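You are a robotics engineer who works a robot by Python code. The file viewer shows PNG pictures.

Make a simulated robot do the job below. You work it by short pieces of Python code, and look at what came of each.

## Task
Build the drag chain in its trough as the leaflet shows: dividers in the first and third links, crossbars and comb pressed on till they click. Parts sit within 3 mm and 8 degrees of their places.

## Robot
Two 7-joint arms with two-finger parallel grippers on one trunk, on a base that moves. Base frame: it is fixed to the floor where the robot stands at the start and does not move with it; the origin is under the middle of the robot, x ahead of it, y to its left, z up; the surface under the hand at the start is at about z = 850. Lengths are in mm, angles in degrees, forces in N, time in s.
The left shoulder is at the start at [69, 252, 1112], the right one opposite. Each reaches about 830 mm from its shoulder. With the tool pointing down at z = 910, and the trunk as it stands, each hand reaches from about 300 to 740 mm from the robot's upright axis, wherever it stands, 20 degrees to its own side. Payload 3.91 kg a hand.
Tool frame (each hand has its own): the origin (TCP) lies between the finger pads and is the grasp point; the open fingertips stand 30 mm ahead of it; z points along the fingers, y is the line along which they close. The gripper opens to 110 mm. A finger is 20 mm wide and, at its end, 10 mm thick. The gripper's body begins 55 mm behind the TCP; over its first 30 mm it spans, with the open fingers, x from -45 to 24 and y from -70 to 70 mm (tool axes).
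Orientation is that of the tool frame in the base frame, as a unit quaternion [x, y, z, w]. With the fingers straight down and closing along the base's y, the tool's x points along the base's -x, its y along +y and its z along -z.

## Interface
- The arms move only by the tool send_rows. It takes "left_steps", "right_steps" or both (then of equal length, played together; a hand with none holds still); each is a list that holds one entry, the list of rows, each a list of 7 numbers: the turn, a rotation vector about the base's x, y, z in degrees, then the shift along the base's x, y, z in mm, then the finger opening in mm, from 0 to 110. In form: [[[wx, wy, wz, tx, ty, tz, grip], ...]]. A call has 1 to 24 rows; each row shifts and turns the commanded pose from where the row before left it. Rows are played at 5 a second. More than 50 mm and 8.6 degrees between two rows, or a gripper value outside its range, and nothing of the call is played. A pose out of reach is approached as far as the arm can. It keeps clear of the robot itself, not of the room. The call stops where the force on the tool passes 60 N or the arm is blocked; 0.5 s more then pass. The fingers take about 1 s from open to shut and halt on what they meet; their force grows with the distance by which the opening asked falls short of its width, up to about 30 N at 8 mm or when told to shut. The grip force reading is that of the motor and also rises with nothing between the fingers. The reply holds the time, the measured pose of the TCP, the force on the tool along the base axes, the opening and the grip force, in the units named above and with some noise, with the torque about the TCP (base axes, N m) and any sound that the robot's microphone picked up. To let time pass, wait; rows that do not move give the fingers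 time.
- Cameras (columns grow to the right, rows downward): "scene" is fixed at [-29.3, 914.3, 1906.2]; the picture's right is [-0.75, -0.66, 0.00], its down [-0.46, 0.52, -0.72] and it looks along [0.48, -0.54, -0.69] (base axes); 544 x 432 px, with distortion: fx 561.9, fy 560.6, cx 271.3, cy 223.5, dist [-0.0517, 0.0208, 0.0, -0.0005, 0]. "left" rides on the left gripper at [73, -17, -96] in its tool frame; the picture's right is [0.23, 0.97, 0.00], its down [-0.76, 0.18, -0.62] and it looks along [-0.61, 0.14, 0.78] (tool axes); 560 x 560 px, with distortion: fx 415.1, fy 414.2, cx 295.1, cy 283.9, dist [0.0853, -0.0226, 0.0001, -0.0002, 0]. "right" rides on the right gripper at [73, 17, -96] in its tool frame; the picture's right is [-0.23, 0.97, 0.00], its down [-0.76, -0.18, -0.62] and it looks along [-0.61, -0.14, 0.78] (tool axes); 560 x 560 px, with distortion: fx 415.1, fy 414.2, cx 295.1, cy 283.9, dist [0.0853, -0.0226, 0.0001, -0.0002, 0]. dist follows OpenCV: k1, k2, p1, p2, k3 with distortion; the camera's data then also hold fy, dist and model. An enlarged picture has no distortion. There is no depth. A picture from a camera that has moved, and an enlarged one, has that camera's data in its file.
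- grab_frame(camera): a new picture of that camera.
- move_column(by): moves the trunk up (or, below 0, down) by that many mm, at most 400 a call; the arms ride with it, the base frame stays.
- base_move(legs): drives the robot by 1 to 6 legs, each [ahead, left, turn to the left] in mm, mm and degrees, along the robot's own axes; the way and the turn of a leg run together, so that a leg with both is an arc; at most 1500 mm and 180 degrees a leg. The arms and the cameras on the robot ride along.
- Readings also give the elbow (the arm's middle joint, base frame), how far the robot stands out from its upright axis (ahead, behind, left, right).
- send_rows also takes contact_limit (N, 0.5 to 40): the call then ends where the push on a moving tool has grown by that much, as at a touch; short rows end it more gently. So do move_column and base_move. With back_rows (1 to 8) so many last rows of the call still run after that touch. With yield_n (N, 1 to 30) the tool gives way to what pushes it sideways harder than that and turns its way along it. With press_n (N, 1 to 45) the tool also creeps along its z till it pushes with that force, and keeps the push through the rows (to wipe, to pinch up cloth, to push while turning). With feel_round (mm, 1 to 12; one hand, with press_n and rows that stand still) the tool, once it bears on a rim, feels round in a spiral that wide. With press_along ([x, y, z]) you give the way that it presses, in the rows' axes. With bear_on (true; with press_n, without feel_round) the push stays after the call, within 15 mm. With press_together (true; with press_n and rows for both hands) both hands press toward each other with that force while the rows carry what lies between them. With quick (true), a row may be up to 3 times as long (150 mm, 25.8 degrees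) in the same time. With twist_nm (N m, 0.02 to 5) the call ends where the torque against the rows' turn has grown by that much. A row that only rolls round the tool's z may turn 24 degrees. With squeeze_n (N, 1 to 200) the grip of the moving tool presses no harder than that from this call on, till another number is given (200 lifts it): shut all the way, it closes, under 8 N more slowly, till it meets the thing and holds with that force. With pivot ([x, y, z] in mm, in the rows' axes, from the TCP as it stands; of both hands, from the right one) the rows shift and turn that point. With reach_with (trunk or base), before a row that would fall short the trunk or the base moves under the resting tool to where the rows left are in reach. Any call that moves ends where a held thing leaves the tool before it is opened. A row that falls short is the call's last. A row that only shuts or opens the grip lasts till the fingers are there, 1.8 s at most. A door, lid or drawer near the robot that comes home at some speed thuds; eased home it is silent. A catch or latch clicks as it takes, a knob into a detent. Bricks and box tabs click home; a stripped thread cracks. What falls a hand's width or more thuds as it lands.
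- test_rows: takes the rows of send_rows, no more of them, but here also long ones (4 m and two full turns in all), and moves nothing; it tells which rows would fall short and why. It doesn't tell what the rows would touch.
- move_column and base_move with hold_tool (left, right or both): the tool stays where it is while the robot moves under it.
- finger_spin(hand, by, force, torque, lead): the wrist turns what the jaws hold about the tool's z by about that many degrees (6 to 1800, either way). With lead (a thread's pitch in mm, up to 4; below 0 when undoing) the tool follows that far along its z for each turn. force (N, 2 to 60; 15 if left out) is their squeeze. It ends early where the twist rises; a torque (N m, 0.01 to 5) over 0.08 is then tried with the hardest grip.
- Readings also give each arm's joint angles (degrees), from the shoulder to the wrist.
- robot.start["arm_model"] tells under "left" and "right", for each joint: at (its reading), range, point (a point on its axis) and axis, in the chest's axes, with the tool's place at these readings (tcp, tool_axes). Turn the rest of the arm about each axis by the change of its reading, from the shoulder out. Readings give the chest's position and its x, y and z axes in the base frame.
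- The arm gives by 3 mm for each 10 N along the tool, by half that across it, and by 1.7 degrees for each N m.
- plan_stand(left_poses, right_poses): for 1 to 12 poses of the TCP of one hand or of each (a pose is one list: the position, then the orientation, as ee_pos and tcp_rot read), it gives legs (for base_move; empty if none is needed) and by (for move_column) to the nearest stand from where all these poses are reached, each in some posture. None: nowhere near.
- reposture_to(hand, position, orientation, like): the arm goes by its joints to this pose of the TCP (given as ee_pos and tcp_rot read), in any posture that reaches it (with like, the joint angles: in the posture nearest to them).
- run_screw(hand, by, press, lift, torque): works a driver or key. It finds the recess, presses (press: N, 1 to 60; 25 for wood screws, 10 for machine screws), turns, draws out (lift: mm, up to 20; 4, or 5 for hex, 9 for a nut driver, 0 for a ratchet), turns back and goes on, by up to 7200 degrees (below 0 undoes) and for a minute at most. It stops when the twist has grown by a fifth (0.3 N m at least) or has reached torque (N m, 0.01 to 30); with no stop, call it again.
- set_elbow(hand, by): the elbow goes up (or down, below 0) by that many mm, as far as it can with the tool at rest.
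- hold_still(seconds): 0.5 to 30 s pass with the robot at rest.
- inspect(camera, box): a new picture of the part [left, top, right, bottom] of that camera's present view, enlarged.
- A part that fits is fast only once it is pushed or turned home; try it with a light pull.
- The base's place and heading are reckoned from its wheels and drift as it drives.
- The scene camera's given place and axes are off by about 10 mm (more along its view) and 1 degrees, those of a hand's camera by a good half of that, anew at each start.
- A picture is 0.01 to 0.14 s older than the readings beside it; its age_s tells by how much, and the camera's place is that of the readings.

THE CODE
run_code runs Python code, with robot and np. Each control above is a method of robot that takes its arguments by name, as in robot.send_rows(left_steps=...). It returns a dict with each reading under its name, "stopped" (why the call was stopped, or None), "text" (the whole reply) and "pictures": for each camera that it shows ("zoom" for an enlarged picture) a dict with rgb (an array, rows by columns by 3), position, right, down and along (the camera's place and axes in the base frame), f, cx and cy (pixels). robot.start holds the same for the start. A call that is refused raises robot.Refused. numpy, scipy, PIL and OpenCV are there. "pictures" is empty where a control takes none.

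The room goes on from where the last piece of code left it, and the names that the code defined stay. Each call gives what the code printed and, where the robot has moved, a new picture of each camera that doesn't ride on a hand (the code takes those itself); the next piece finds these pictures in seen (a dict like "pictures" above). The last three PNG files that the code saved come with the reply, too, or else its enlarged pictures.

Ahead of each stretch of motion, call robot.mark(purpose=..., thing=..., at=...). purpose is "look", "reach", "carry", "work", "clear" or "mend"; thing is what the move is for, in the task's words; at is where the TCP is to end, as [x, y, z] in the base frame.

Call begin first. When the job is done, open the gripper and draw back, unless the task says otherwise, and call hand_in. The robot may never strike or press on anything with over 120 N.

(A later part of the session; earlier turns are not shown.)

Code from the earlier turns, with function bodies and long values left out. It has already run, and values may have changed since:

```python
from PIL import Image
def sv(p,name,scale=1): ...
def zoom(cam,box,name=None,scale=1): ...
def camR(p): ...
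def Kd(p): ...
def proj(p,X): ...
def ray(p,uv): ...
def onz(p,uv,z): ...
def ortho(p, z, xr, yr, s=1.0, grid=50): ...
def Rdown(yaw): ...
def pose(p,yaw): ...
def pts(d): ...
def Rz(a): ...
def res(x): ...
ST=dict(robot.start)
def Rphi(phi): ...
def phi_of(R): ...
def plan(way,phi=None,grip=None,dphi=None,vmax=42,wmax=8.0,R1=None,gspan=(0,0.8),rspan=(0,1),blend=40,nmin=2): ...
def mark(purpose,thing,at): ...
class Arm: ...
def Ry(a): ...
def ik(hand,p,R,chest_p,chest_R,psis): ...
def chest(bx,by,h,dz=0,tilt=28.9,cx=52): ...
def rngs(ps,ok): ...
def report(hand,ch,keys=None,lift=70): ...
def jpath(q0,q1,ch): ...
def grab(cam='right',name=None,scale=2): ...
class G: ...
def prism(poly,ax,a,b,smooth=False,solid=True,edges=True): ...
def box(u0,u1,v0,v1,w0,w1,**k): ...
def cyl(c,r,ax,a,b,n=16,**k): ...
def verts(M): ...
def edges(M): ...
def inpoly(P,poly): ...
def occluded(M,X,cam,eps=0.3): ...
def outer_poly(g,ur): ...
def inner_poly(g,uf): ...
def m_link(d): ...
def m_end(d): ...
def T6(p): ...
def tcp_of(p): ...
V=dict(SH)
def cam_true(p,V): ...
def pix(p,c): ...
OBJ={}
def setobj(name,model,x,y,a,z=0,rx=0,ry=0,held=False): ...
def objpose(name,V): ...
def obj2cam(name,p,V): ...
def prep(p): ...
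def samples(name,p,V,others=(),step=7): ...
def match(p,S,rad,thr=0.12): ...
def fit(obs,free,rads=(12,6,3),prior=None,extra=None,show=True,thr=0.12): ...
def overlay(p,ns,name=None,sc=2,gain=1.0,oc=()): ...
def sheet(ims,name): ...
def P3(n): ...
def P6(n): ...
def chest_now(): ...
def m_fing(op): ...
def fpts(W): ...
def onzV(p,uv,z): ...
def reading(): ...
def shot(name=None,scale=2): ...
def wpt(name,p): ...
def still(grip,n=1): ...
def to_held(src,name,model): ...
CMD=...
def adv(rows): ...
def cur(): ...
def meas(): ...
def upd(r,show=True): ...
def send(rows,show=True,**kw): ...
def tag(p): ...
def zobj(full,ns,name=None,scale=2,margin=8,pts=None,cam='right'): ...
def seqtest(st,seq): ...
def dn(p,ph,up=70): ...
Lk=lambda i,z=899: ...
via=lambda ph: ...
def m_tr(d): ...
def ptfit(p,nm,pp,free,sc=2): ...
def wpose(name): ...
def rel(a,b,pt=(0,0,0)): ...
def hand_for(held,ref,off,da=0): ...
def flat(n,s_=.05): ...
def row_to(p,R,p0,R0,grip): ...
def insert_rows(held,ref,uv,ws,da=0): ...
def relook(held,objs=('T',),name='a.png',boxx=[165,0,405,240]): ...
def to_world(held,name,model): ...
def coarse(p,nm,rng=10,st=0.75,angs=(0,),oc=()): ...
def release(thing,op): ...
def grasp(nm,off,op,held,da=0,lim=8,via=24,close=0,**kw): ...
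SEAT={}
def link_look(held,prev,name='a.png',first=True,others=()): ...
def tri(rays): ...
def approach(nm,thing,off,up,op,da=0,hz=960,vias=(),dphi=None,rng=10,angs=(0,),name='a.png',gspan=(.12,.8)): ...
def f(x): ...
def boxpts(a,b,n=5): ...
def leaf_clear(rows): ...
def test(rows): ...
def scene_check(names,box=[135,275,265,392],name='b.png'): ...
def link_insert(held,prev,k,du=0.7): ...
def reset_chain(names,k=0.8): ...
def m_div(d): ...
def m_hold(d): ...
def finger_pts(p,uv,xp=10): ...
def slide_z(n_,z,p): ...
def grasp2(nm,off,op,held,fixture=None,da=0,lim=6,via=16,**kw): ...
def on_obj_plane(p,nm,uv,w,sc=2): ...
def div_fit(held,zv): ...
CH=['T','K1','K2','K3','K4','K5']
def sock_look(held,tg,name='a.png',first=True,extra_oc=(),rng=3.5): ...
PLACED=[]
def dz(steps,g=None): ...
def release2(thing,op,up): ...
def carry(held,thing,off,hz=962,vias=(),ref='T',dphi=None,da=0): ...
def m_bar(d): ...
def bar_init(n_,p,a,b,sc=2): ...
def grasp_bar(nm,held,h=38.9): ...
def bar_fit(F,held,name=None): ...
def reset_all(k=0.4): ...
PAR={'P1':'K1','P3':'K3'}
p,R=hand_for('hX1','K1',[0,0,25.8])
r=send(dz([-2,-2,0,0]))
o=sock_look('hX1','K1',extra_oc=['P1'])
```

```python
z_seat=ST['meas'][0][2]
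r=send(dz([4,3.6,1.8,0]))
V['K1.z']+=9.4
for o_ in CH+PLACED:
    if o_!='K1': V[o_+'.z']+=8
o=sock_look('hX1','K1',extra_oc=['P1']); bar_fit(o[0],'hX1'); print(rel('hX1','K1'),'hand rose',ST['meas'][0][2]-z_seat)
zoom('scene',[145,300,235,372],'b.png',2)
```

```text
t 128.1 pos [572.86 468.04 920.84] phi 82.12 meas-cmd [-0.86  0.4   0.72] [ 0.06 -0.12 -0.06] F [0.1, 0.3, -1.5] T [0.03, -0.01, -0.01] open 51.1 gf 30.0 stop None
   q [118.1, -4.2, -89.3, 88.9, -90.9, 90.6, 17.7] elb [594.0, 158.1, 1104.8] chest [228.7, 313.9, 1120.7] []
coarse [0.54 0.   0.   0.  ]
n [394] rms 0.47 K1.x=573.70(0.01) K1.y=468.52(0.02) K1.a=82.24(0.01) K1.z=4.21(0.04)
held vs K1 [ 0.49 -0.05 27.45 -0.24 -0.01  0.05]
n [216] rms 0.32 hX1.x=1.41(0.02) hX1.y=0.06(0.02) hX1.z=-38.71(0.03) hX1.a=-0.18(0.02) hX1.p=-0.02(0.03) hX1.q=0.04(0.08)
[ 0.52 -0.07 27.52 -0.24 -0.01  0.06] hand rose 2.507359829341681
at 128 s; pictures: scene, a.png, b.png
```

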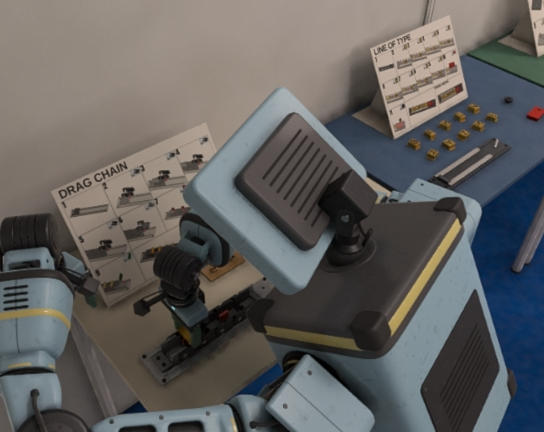

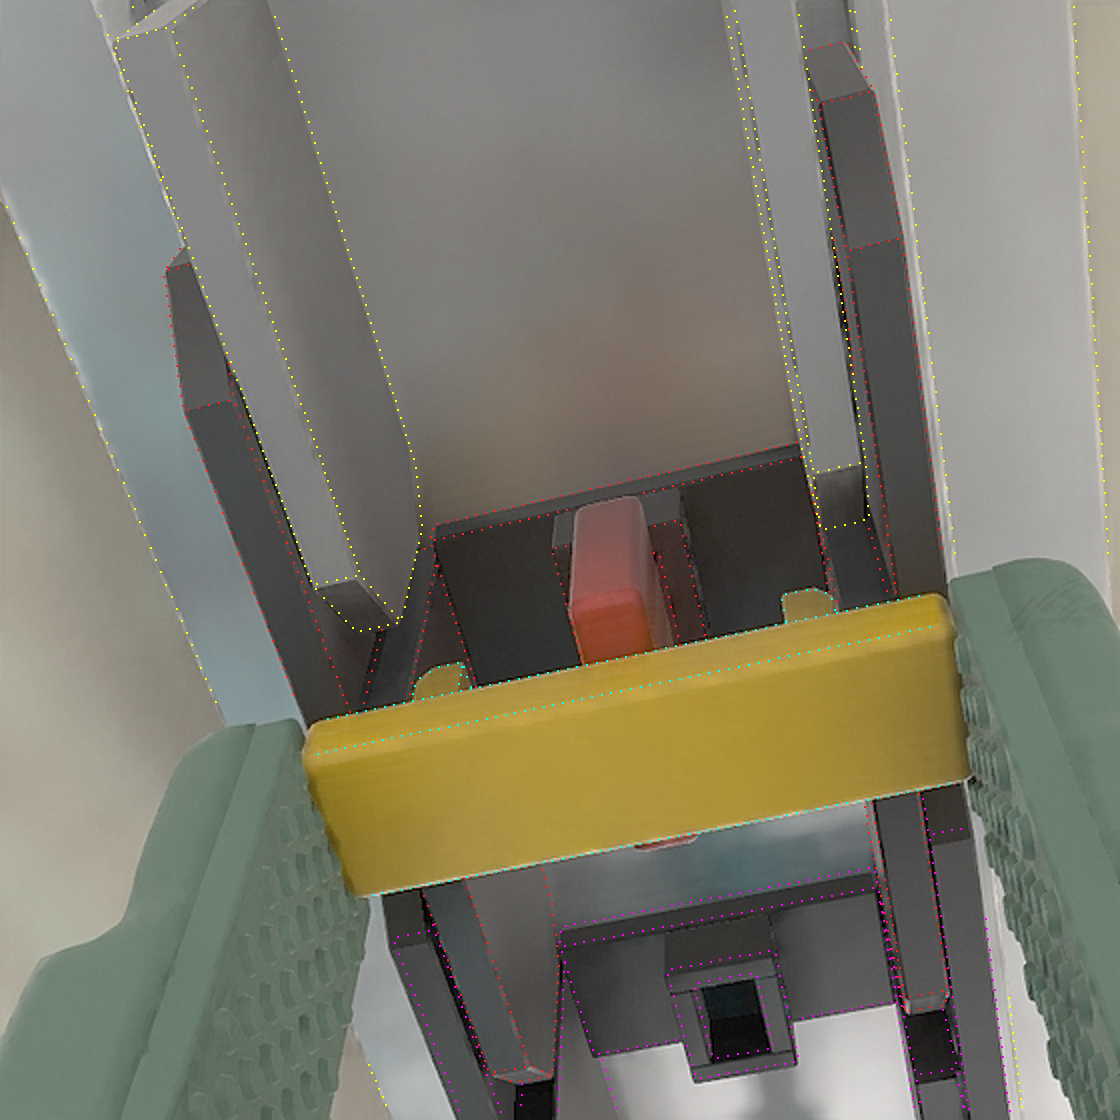

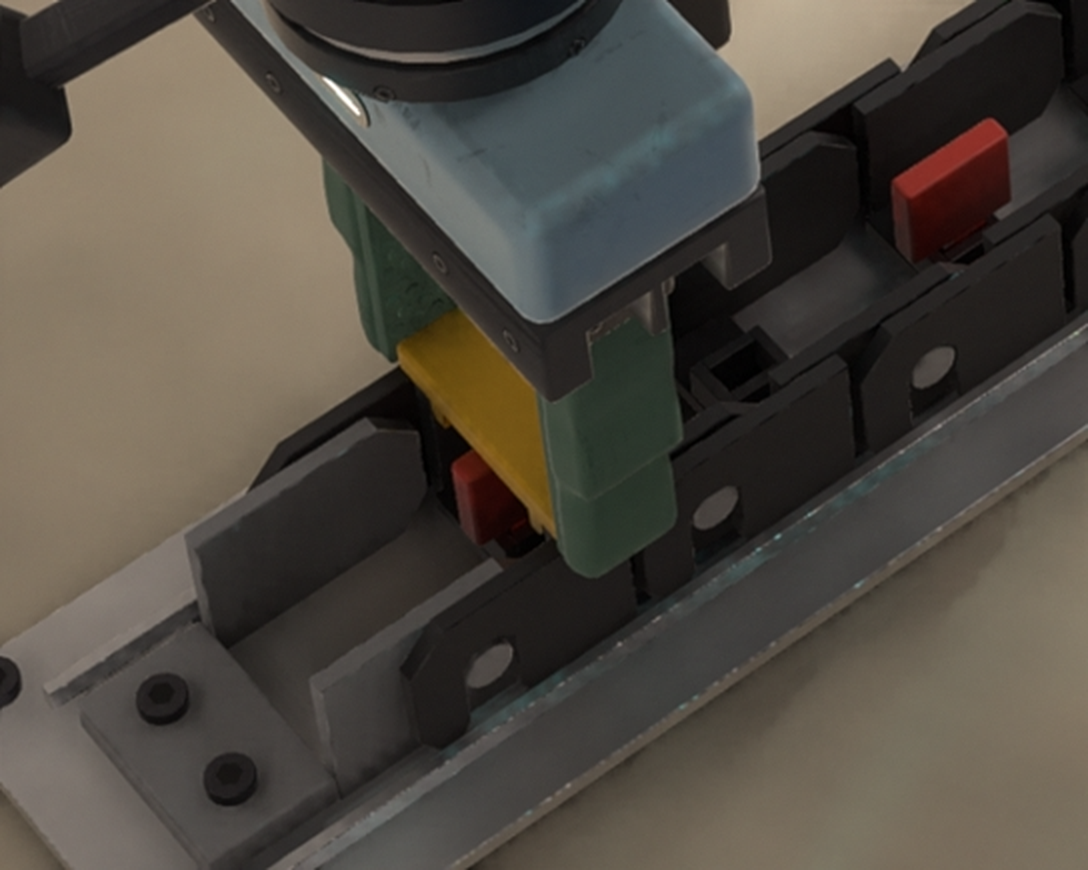

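```python
def setdown_release(held,name,par,thing,down,op=68):
    to_world(held,name,OBJ[held]['model']); PLACED.append(name); PAR[name]=par
    send(dz([-down*.7,-down*.3]))
    p,_=cur(); mark('clear',thing,[p[0],p[1],p[2]+30]); send(still(op),show=False)
setdown_release('hX1','B1','K1','first crossbar',2.2)
V['X2.y']-=3; V['X3.y']-=2; V['X2.x']+=1
o=approach('X2','second crossbar',[0,0,38.9],24,72,hz=950,rng=6,angs=(-2,0,2))
scene_check(['K1','K2','K3','K4'])
```

```text
t 128.6 pos [573.9  468.12 919.34] phi 82.10 meas-cmd [0.18 0.48 1.42] [ 0.05 -0.15 -0.07] F [0.2, -0.5, 1.3] T [0.0, 0.06, 0.03] open 51.1 gf 29.9 stop None
   q [118.0, -4.2, -89.4, 88.8, -91.0, 90.5, 17.7] elb [598.1, 161.0, 1107.0] chest [228.6, 313.8, 1120.7] []
leaflet clearance 74.5
21 rows: every row is in reach
t 133.8 pos [ 675.27 -244.82  911.5 ] phi 130.18 meas-cmd [-0.57 -0.67 -1.06] [ 0.41 -0.07  0.21] F [-0.2, -0.4, 0.1] T [0.05, -0.01, 0.04] open 71.4 gf 0.2 stop None
   q [107.9, 86.1, -79.9, 86.5, -90.3, 89.0, -123.0] elb [367.3, -257.7, 1107.6] chest [226.6, 313.9, 1122.1] []
coarse [0.65 0.75 3.   0.  ]
n [268] rms 0.31 X2.x=676.30(0.01) X2.y=-241.63(0.01) X2.a=130.34(0.02) X2.z=-0.59(0.04)
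sK1 [-0.68 -0.59  0.    0.11  0.    0.  ]
sK2 [-50.43  -0.21   0.     0.01   0.     0.  ]
sK3 [-100.26    0.05    0.     -0.03    0.      0.  ]
sK4 [-150.02   -0.21    0.      0.03    0.      0.  ]
at 134 s; pictures: scene, a.png, b.png
```

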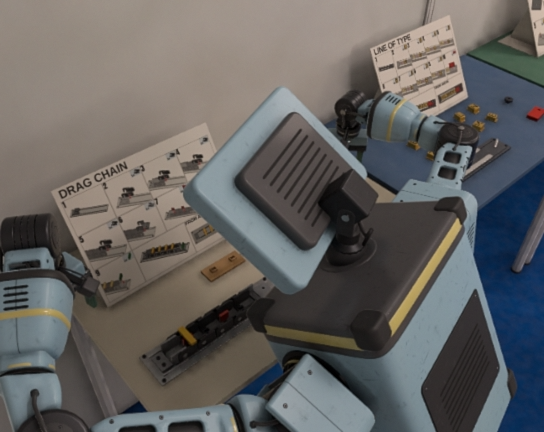

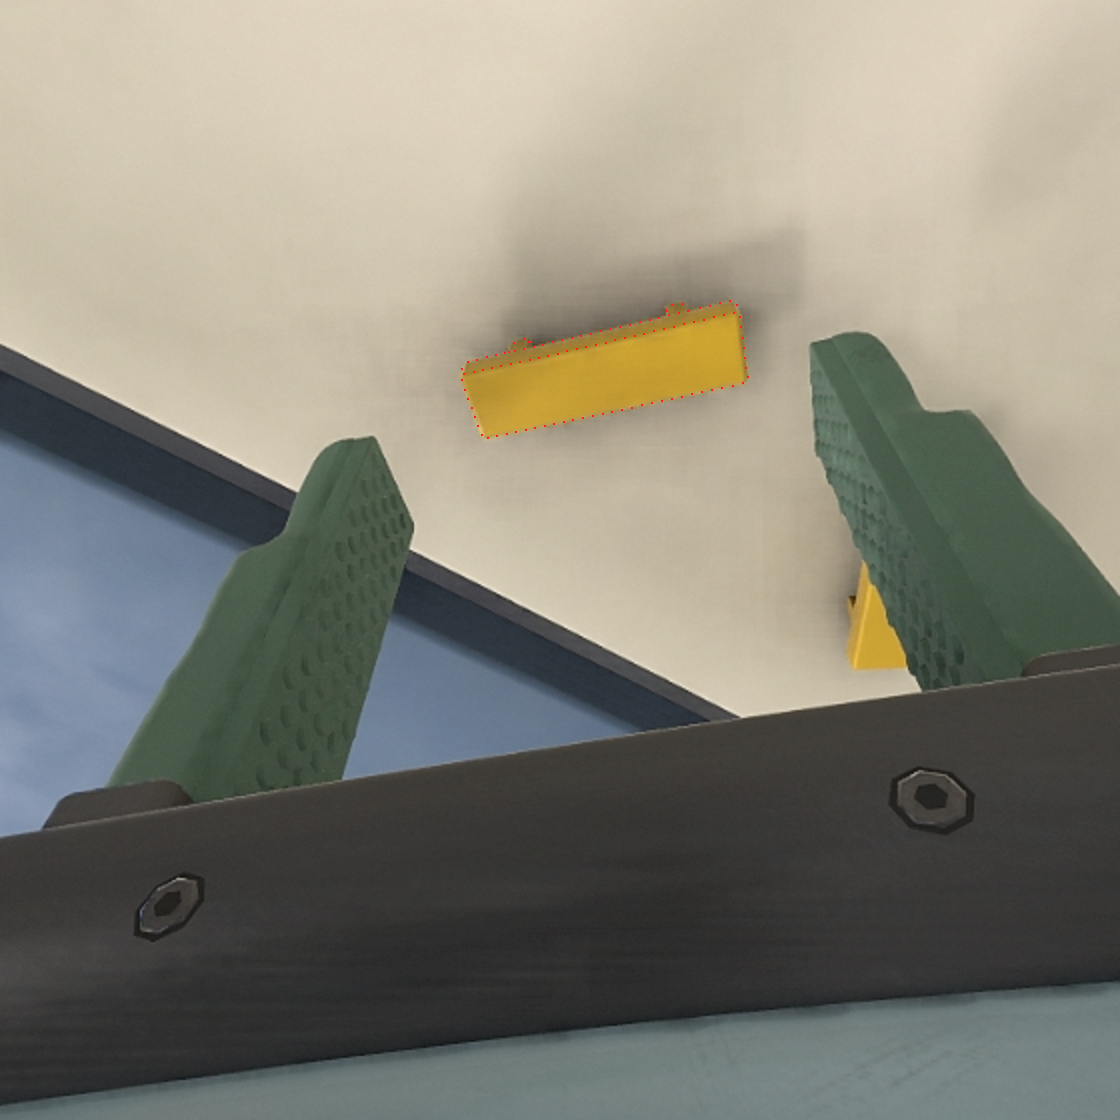

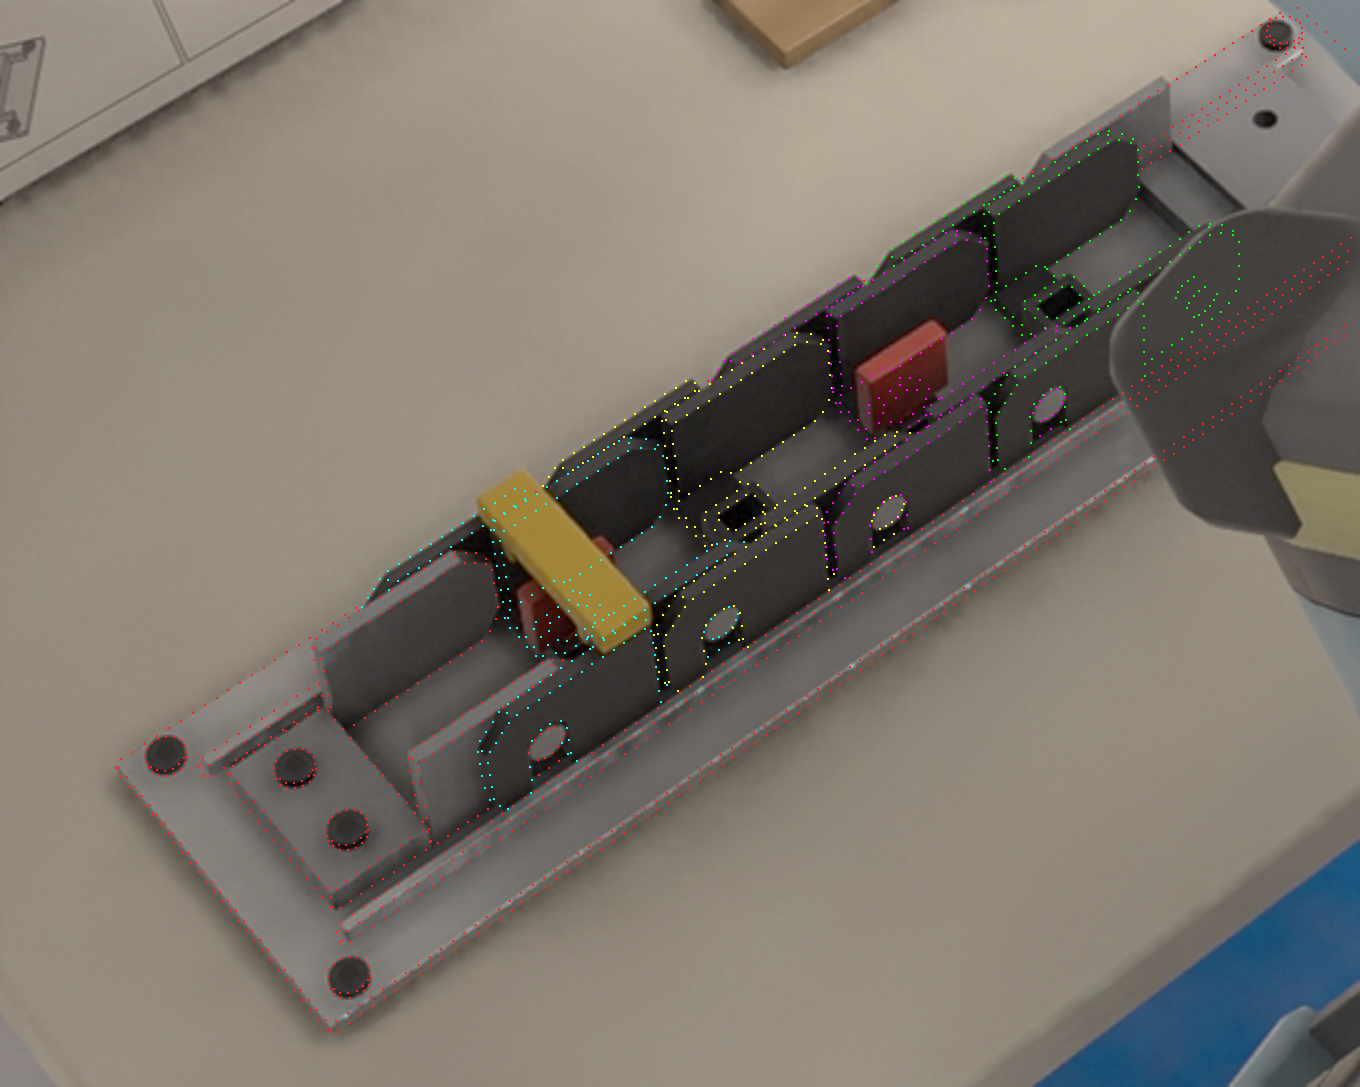

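```python
zs=[zoom('scene',[150,300,240,372]) for _ in range(1)]; z=zs[0]; z['mount']='ms'
r_=rel('B1','K1'); c=wpt('sK1',[r_[0],r_[1],26.5]); setobj('sB1',m_bar,c[0],c[1],V['sK1.a'],z=c[2]-V['zt'])
c=wpt('sK1',[0,0,4]); setobj('sP1',m_div,c[0],c[1],V['sK1.a'],z=c[2]-V['zt'])
def cen(W,a,b):
    Rb,tb=T6(objpose(b,W)); return (Rb.T@(np.array(objpose(a,W)[:3])-tb))[1]
fit([(z,['sK1','sB1'],['T1','sK2','sP1'])],P3('sK1')+P3('sB1')+['sB1.z'],rads=(4,3,2),thr=.06,extra=lambda W:np.array([cen(W,'sB1','sK1')*30]))
print(rel('sB1','sK1'))
im=Image.fromarray((255*(z['rgb']/255.)**.55).astype(np.uint8)).crop((140,130,320,310)).resize((1080,1080),Image.BICUBIC); im.save('a.png')
```

```text
n [200, 77] rms 0.37 sK1.x=578.44(0.02) sK1.y=469.72(0.03) sK1.a=82.19(0.04) sB1.x=578.43(0.02) sB1.y=469.69(0.04) sB1.a=82.00(0.10) sB1.z=29.85(0.08)
[-0.03  0.   26.55 -0.19  0.    0.  ]
at 134 s; pictures: a.png
```

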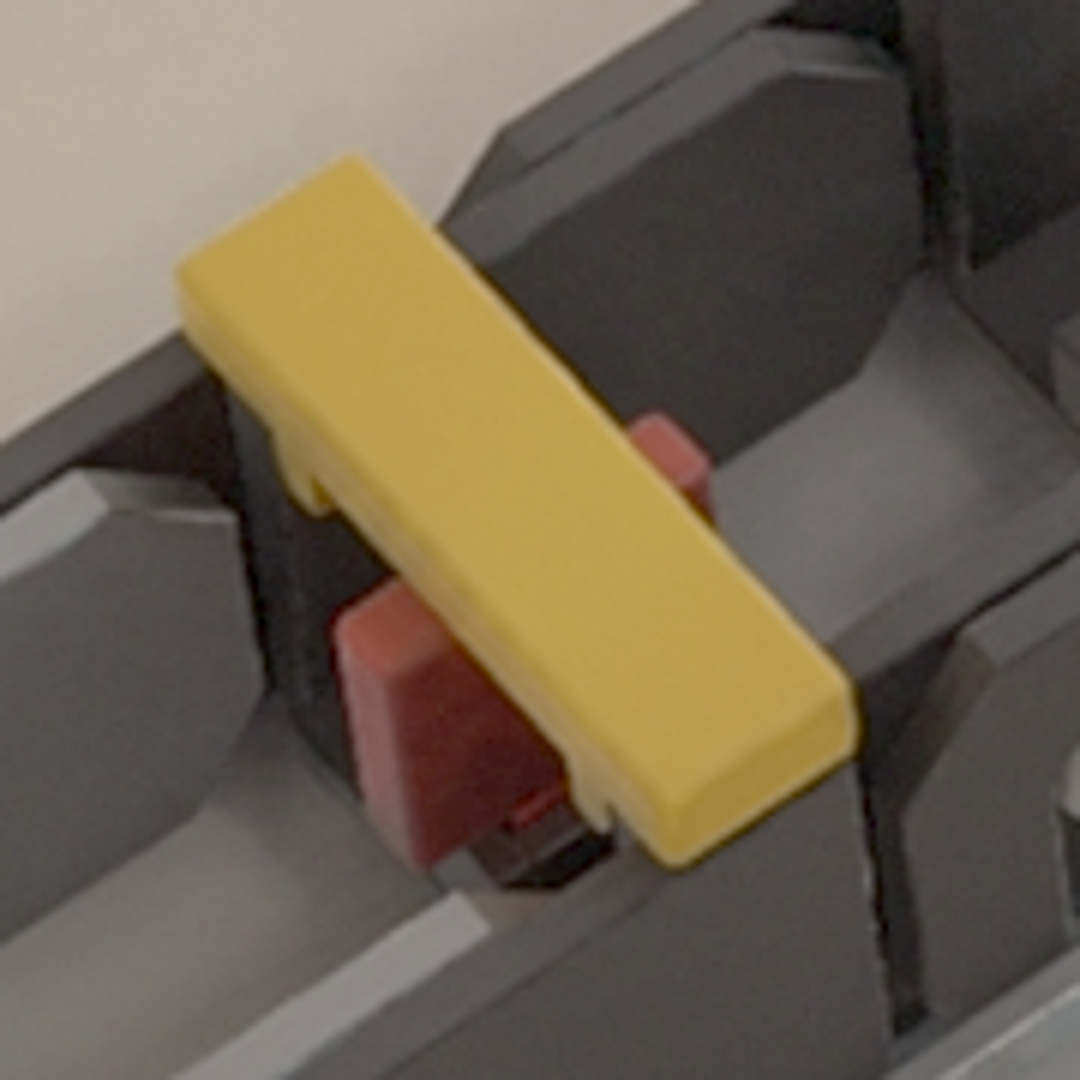

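```python
SEAT['hX']=27
ok=grasp_bar('X2','hX2')
if ok:
    reset_all(k=0)
    r=carry('hX2','second crossbar',[0,0,37],ref='K2',hz=955)
    if r and not r['stopped']:
        o=sock_look('hX2','K2',extra_oc=['B1','P1']); bar_fit(o[0],'hX2'); print(rel('hX2','K2'))
```

```text
t 135.3 pos [ 675.88 -241.48  887.9 ] phi 130.52 meas-cmd [-0.42  0.15 -0.07] [ 0.33 -0.06  0.18] F [-0.2, 0.1, -0.5] T [-0.01, 0.02, -0.01] open 63.2 gf 0.0 stop None
   q [105.2, 85.9, -81.2, 86.9, -90.4, 85.0, -122.8] elb [367.3, -254.9, 1104.1] chest [226.6, 314.0, 1122.1] []
coarse [ 0.63  0.5  -0.5   0.  ]
n [223] rms 0.32 X2.x=676.84(0.01) X2.y=-242.35(0.02) X2.a=130.27(0.01) X2.z=-0.60(0.03)
left to go [ 0.54 -0.72 -0.01]
t 136.2 pos [ 675.89 -241.47  887.8 ] phi 130.60 meas-cmd [-0.42  0.16 -0.17] [ 0.36 -0.14  0.26] F [0.6, -0.1, 0.2] T [0.0, -0.02, -0.01] open 51.3 gf 30.0 stop None
   q [105.2, 85.9, -81.2, 86.9, -90.4, 85.0, -122.8] elb [367.3, -254.9, 1104.1] chest [226.6, 314.0, 1122.1] ['right_mean force: [0.01, 0.02, 0.01]']
expected in hand [ -0.9    0.06 -38.91  -0.07   0.     0.  ]
n [186] rms 0.30 hX2.x=-0.92(0.02) hX2.y=0.25(0.01) hX2.z=-38.95(0.03) hX2.a=-0.07(0.02) hX2.p=-0.01(0.03) hX2.q=-0.13(0.07)
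leaflet clearance 82.3
22 rows: every row is in reach
t 140.7 pos [566.82 419.65 928.99] phi 82.46 meas-cmd [-0.68 -0.82  0.38] [ 0.21 -0.25  0.18] F [-0.3, -0.4, -0.6] T [-0.02, -0.02, 0.02] open 51.3 gf 30.0 stop None
   q [114.9, 3.7, -84.9, 100.0, -93.3, 95.5, 20.4] elb [603.7, 114.7, 1091.3] chest [227.6, 314.3, 1120.5] []
coarse [ 0.59 -0.5   1.5   0.  ]
n [434] rms 0.47 K2.x=566.58(0.01) K2.y=420.71(0.02) K2.a=82.00(0.02) K2.z=3.36(0.04)
held vs K2 [-1.11 -0.69 36.64  0.22  0.   -0.  ]
n [221] rms 0.41 hX2.x=-0.93(0.03) hX2.y=0.16(0.01) hX2.z=-38.78(0.03) hX2.a=-0.09(0.03) hX2.p=-0.00(0.04) hX2.q=0.01(0.10)
[-1.12 -0.78 36.81  0.2   0.01  0.14]
at 141 s; pictures: scene, c.png, a.png
```

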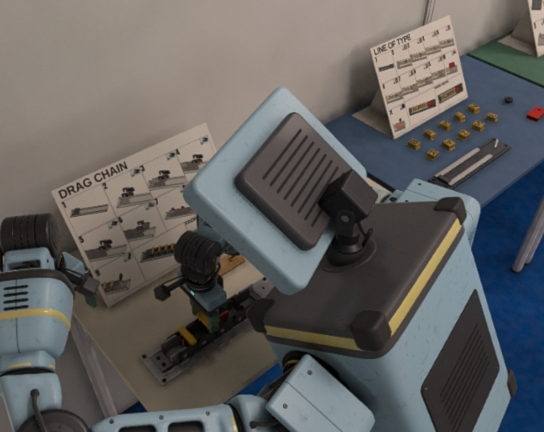

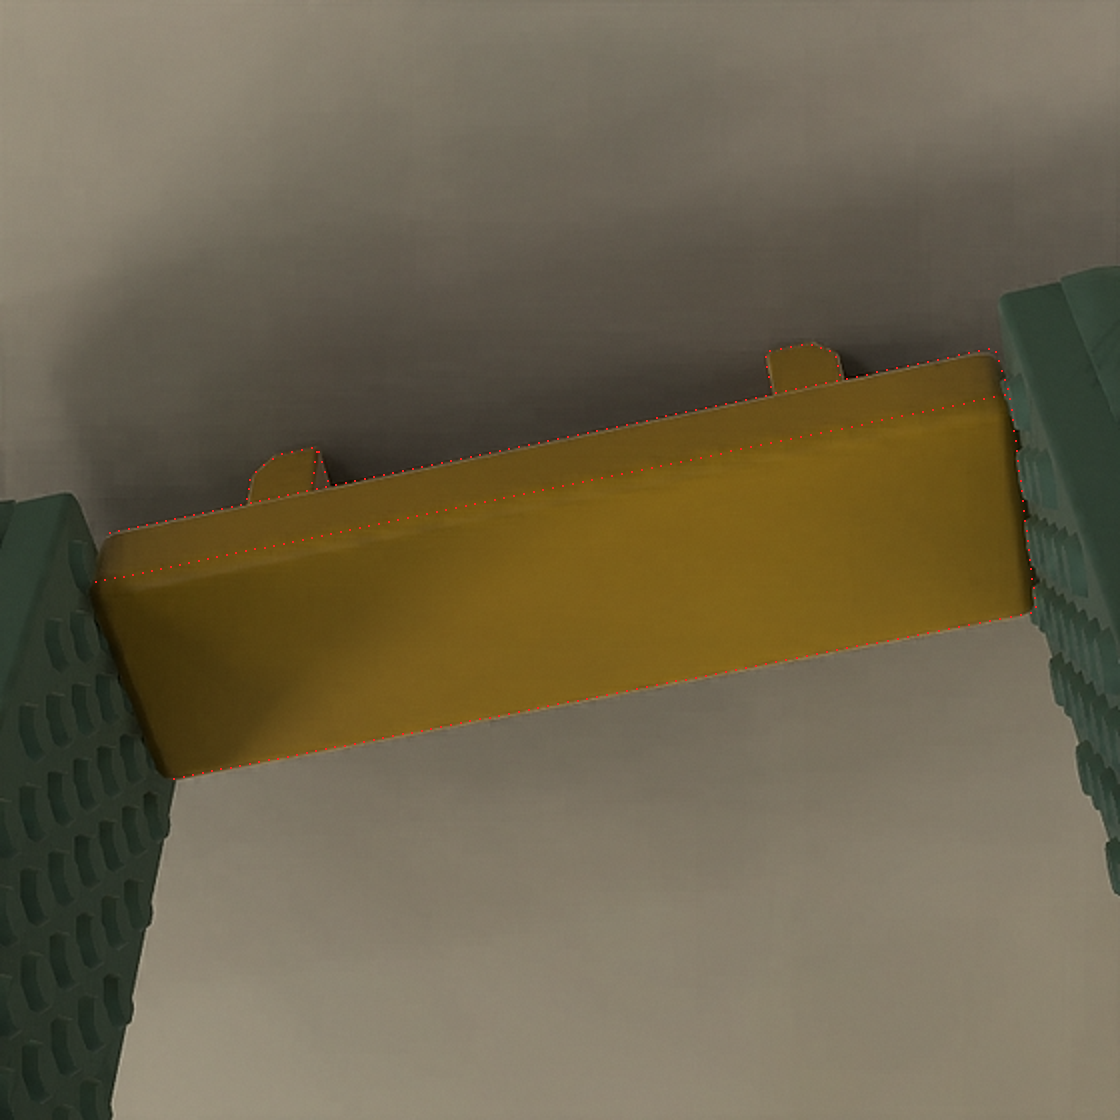

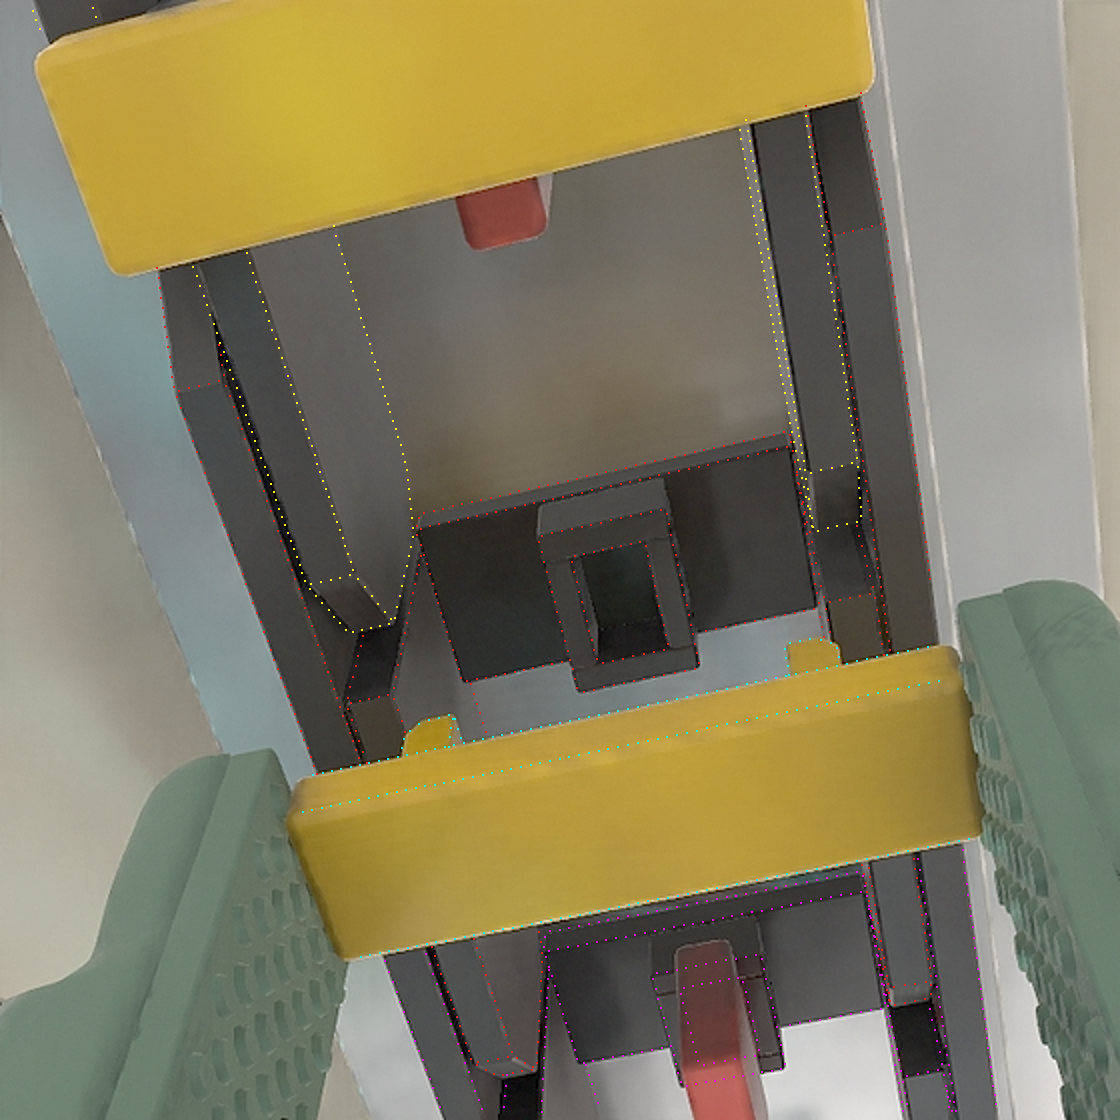

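```python
def bar_press(held,tg,thing,oc):
    e=rel(held,tg); p,R=hand_for(held,tg,[0,0,27]); mark('work',thing,p)
    r=send(insert_rows(held,tg,(0.3+0.15*(e[0]-.3),0.2*e[1]),[35.4,33.8,31.8,29.6,27.6,25.8,24,22.3],da=0.3*e[3])+dz([0]),contact_limit=20)
    heard=r.get('heard'); print('HEARD',heard)
    sh=ST['meas'][0][2]-CMD[0][2]
    for o_ in CH+PLACED: V[o_+'.z']-=sh
    o=sock_look(held,tg,extra_oc=oc,rng=2); bar_fit(o[0],held); e1=rel(held,tg); print('pressed',e1)
    if not heard or r['stopped']: return False
    z0=ST['meas'][0][2]; up=e1[2]-22.3+1.3
    r=send(dz([up*.6,up*.4,0]))
    for o_ in CH+PLACED: V[o_+'.z']+=up
    o=sock_look(held,tg,extra_oc=oc,rng=2); bar_fit(o[0],held); e2=rel(held,tg); rose=ST['meas'][0][2]-z0; print('pulled',e2,'hand rose',rose)
    return rose if abs(e2[2]-e1[2])<0.5 else False
rose=bar_press('hX2','K2','second crossbar',['B1','P1']); print(rose)
```

```text
t 142.7 pos [567.21 422.1  918.59] phi 82.47 meas-cmd [0.17 0.44 4.48] [ 0.06 -0.32  0.32] F [0.6, -1.3, 8.9] T [-0.04, -0.03, 0.02] open 51.3 gf 29.5 stop None
   q [114.1, 3.4, -85.8, 99.8, -94.4, 94.7, 20.4] elb [605.3, 114.4, 1085.9] chest [227.1, 314.1, 1120.6] ['heard: snap']
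HEARD snap
coarse [0.57 0.   0.   0.  ]
n [399] rms 0.49 K2.x=566.73(0.01) K2.y=420.69(0.02) K2.a=81.86(0.02) K2.z=-1.28(0.04)
held vs K2 [ 0.08 -0.01 26.94  0.2  -0.    0.  ]
n [241] rms 0.42 hX2.x=-0.90(0.03) hX2.y=0.19(0.01) hX2.z=-38.66(0.03) hX2.a=-0.07(0.03) hX2.p=-0.01(0.04) hX2.q=0.29(0.10)
pressed [ 0.1   0.01 27.06  0.22 -0.    0.29]
t 143.4 pos [566.8  422.64 918.76] phi 82.48 meas-cmd [-0.24  0.97 -1.41] [-0.12 -0.3   0.33] F [0.8, -1.7, -1.6] T [-0.12, 0.0, 0.02] open 51.3 gf 30.3 stop None
   q [114.2, 3.2, -85.8, 99.6, -94.2, 94.9, 20.4] elb [603.9, 118.7, 1087.5] chest [227.8, 314.2, 1120.4] []
coarse [0.59 0.   0.   0.  ]
n [400] rms 0.48 K2.x=566.73(0.01) K2.y=420.63(0.02) K2.a=81.86(0.02) K2.z=4.78(0.04)
held vs K2 [ 0.17  0.03 27.06  0.22 -0.    0.29]
n [237] rms 0.44 hX2.x=-0.90(0.03) hX2.y=0.21(0.02) hX2.z=-38.58(0.04) hX2.a=-0.04(0.03) hX2.p=-0.03(0.04) hX2.q=0.54(0.11)
pulled [ 0.17  0.05 27.14  0.25 -0.02  0.54] hand rose 0.1707609567988584
0.1707609567988584
at 143 s; pictures: scene, a.png
```

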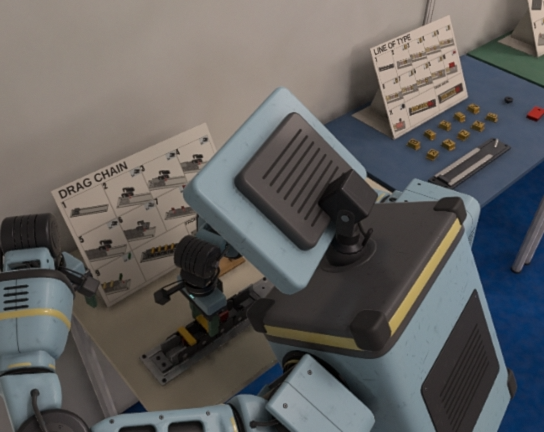

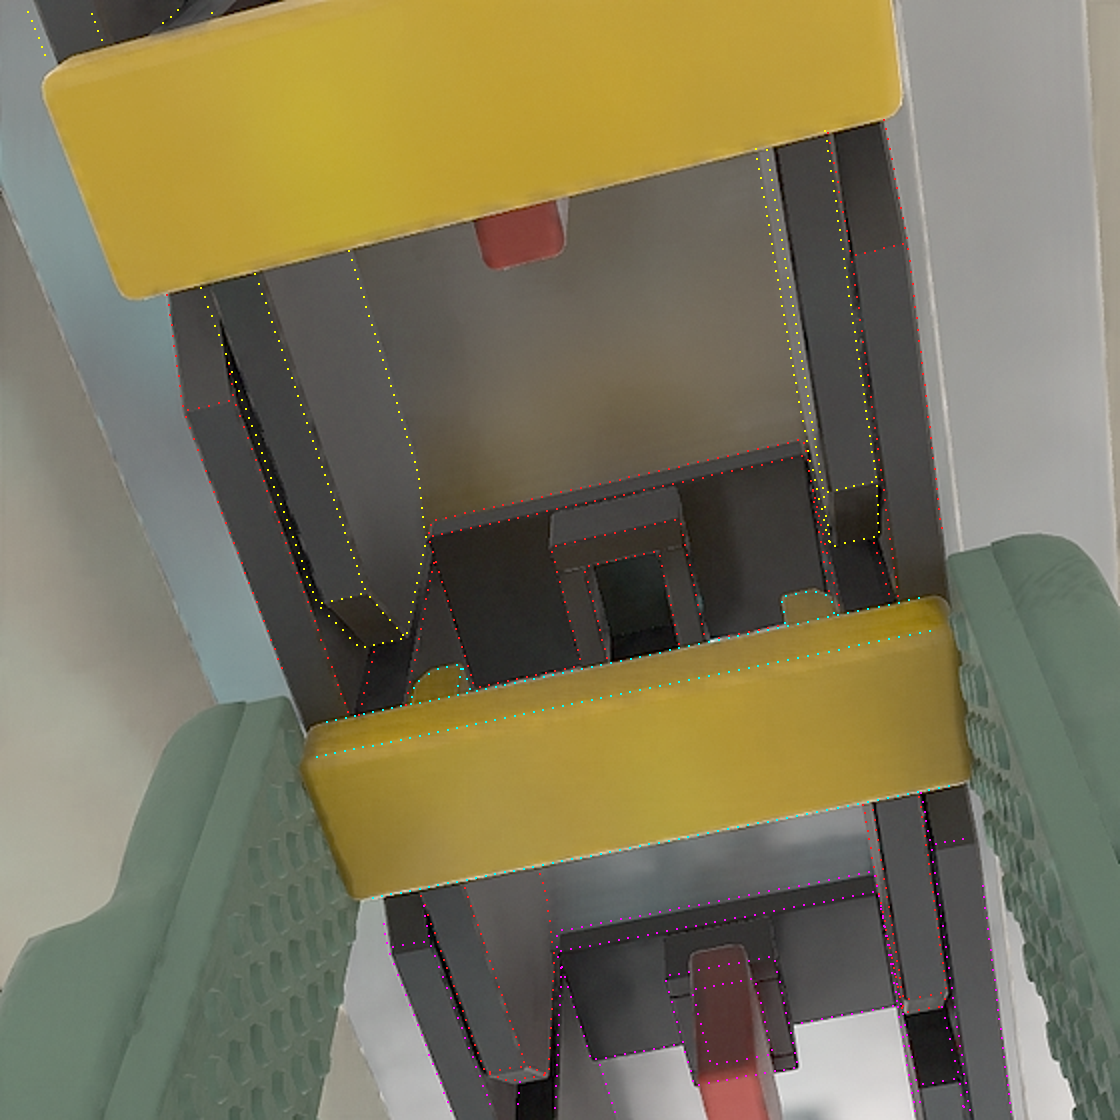

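```python
def setdown_release(held,name,par,thing,down,op=68):
    to_world(held,name,OBJ[held]['model']); PLACED.append(name); PAR[name]=par
    p,_=cur(); mark('clear',thing,[p[0],p[1],p[2]+30]); send(dz([-down*.75,-down*.25])+still(op))
setdown_release('hX2','B2','K2','second crossbar',1.5)
V['X3.x']+=1.4; V['X3.y']+=1.5
o=approach('X3','third crossbar',[0,0,38.9],24,72,hz=950,rng=6,angs=(-2,0,2),name='b.png')
scene_check(['K1','K2','K3','K4'],name=None)
if o and o[2]<0.5:
    ok=grasp_bar('X3','hX3')
    if ok:
        reset_all(k=0)
        r=carry('hX3','third crossbar',[0,0,37],ref='K3',hz=955)
        if r and not r['stopped']:
            o=sock_look('hX3','K3',extra_oc=['B2','P3']); bar_fit(o[0],'hX3'); print(rel('hX3','K3'))
```

```text
t 144.3 pos [566.41 422.33 917.97] phi 82.51 meas-cmd [-0.63  0.67 -0.69] [-0.08 -0.29  0.37] F [0.5, -0.1, 0.2] T [0.0, -0.04, -0.03] open 68.5 gf 0.1 stop None
   q [114.1, 3.3, -85.8, 99.7, -94.3, 94.8, 20.4] elb [604.6, 116.2, 1086.2] chest [227.6, 314.3, 1120.5] []
leaflet clearance 49.1
20 rows: every row is in reach
t 148.7 pos [ 758.47 -256.59  912.25] phi 29.97 meas-cmd [ 0.12 -0.23 -0.31] [-0.07 -0.36  0.23] F [-1.2, 0.6, -0.5] T [0.0, 0.02, -0.01] open 71.3 gf 0.1 stop None
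   q [108.9, 70.2, -76.7, 62.1, -94.9, 91.6, -31.7] elb [448.9, -220.4, 1098.1] chest [227.9, 314.4, 1121.9] []
coarse [ 0.64 -0.75  1.5   0.  ]
n [255] rms 0.35 X3.x=757.37(0.02) X3.y=-255.21(0.01) X3.a=29.73(0.02) X3.z=-0.60(0.04)
sK1 [ 0.07 -0.27  0.    0.11  0.    0.  ]
sK2 [-49.77   0.21   0.     0.01   0.     0.  ]
sK3 [-100.09    0.23    0.      0.24    0.      0.  ]
sK4 [-150.03   -0.18    0.      0.04    0.      0.  ]
t 150.3 pos [ 757.43 -254.98  888.18] phi 30.01 meas-cmd [0.06 0.23 0.22] [-0.13 -0.35  0.27] F [-0.2, -0.3, 0.3] T [-0.05, 0.05, -0.01] open 63.3 gf 0.0 stop None
   q [105.9, 70.1, -77.1, 62.2, -94.4, 88.3, -31.4] elb [451.2, -220.1, 1091.0] chest [227.8, 314.4, 1121.9] []
coarse [ 0.57 -0.5   0.    0.  ]
n [259] rms 0.36 X3.x=757.01(0.02) X3.y=-255.46(0.01) X3.a=29.78(0.02) X3.z=-0.39(0.03)
left to go [-0.36 -0.26  0.21]
t 151.3 pos [ 756.87 -255.19  888.89] phi 30.02 meas-cmd [-0.5   0.01  0.93] [-0.14 -0.34  0.28] F [0.0, -0.3, -0.4] T [0.05, 0.0, 0.0] open 51.1 gf 30.4 stop None
   q [105.9, 70.1, -77.0, 62.3, -94.4, 88.4, -31.4] elb [451.2, -220.1, 1091.0] chest [227.9, 314.4, 1121.9] ['right_mean force: [-0.04, 0.03, -0.1]']
expected in hand [ -0.44  -0.05 -38.69   0.04  -0.     0.  ]
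n [206] rms 0.38 hX3.x=-0.65(0.03) hX3.y=0.11(0.02) hX3.z=-38.75(0.03) hX3.a=0.02(0.03) hX3.p=0.00(0.04) hX3.q=-0.29(0.10)
leaflet clearance 60.7
22 rows: every row is in reach
t 156.0 pos [559.43 370.38 927.9 ] phi 82.57 meas-cmd [-0.73 -0.81 -0.51] [ 0.06 -0.13  0.16] F [-0.2, -0.2, -0.3] T [-0.01, 0.01, 0.01] open 51.1 gf 29.9 stop None
   q [114.3, 11.6, -84.5, 110.2, -92.7, 96.0, 22.5] elb [608.7, 69.3, 1087.4] chest [227.8, 314.4, 1122.2] []
coarse [0.61 1.   1.   0.  ]
n [413] rms 0.49 K3.x=561.29(0.01) K3.y=371.25(0.02) K3.a=82.25(0.02) K3.z=3.37(0.04)
held vs K3 [-1.06  1.23 36.63  0.19 -0.   -0.  ]
n [197] rms 0.34 hX3.x=-0.49(0.02) hX3.y=0.19(0.01) hX3.z=-38.62(0.03) hX3.a=0.01(0.03) hX3.p=-0.00(0.03) hX3.q=-0.25(0.08)
[-0.9   1.3  36.75  0.18 -0.    0.04]
at 156 s; pictures: scene, b.png, c.png, a.png
```

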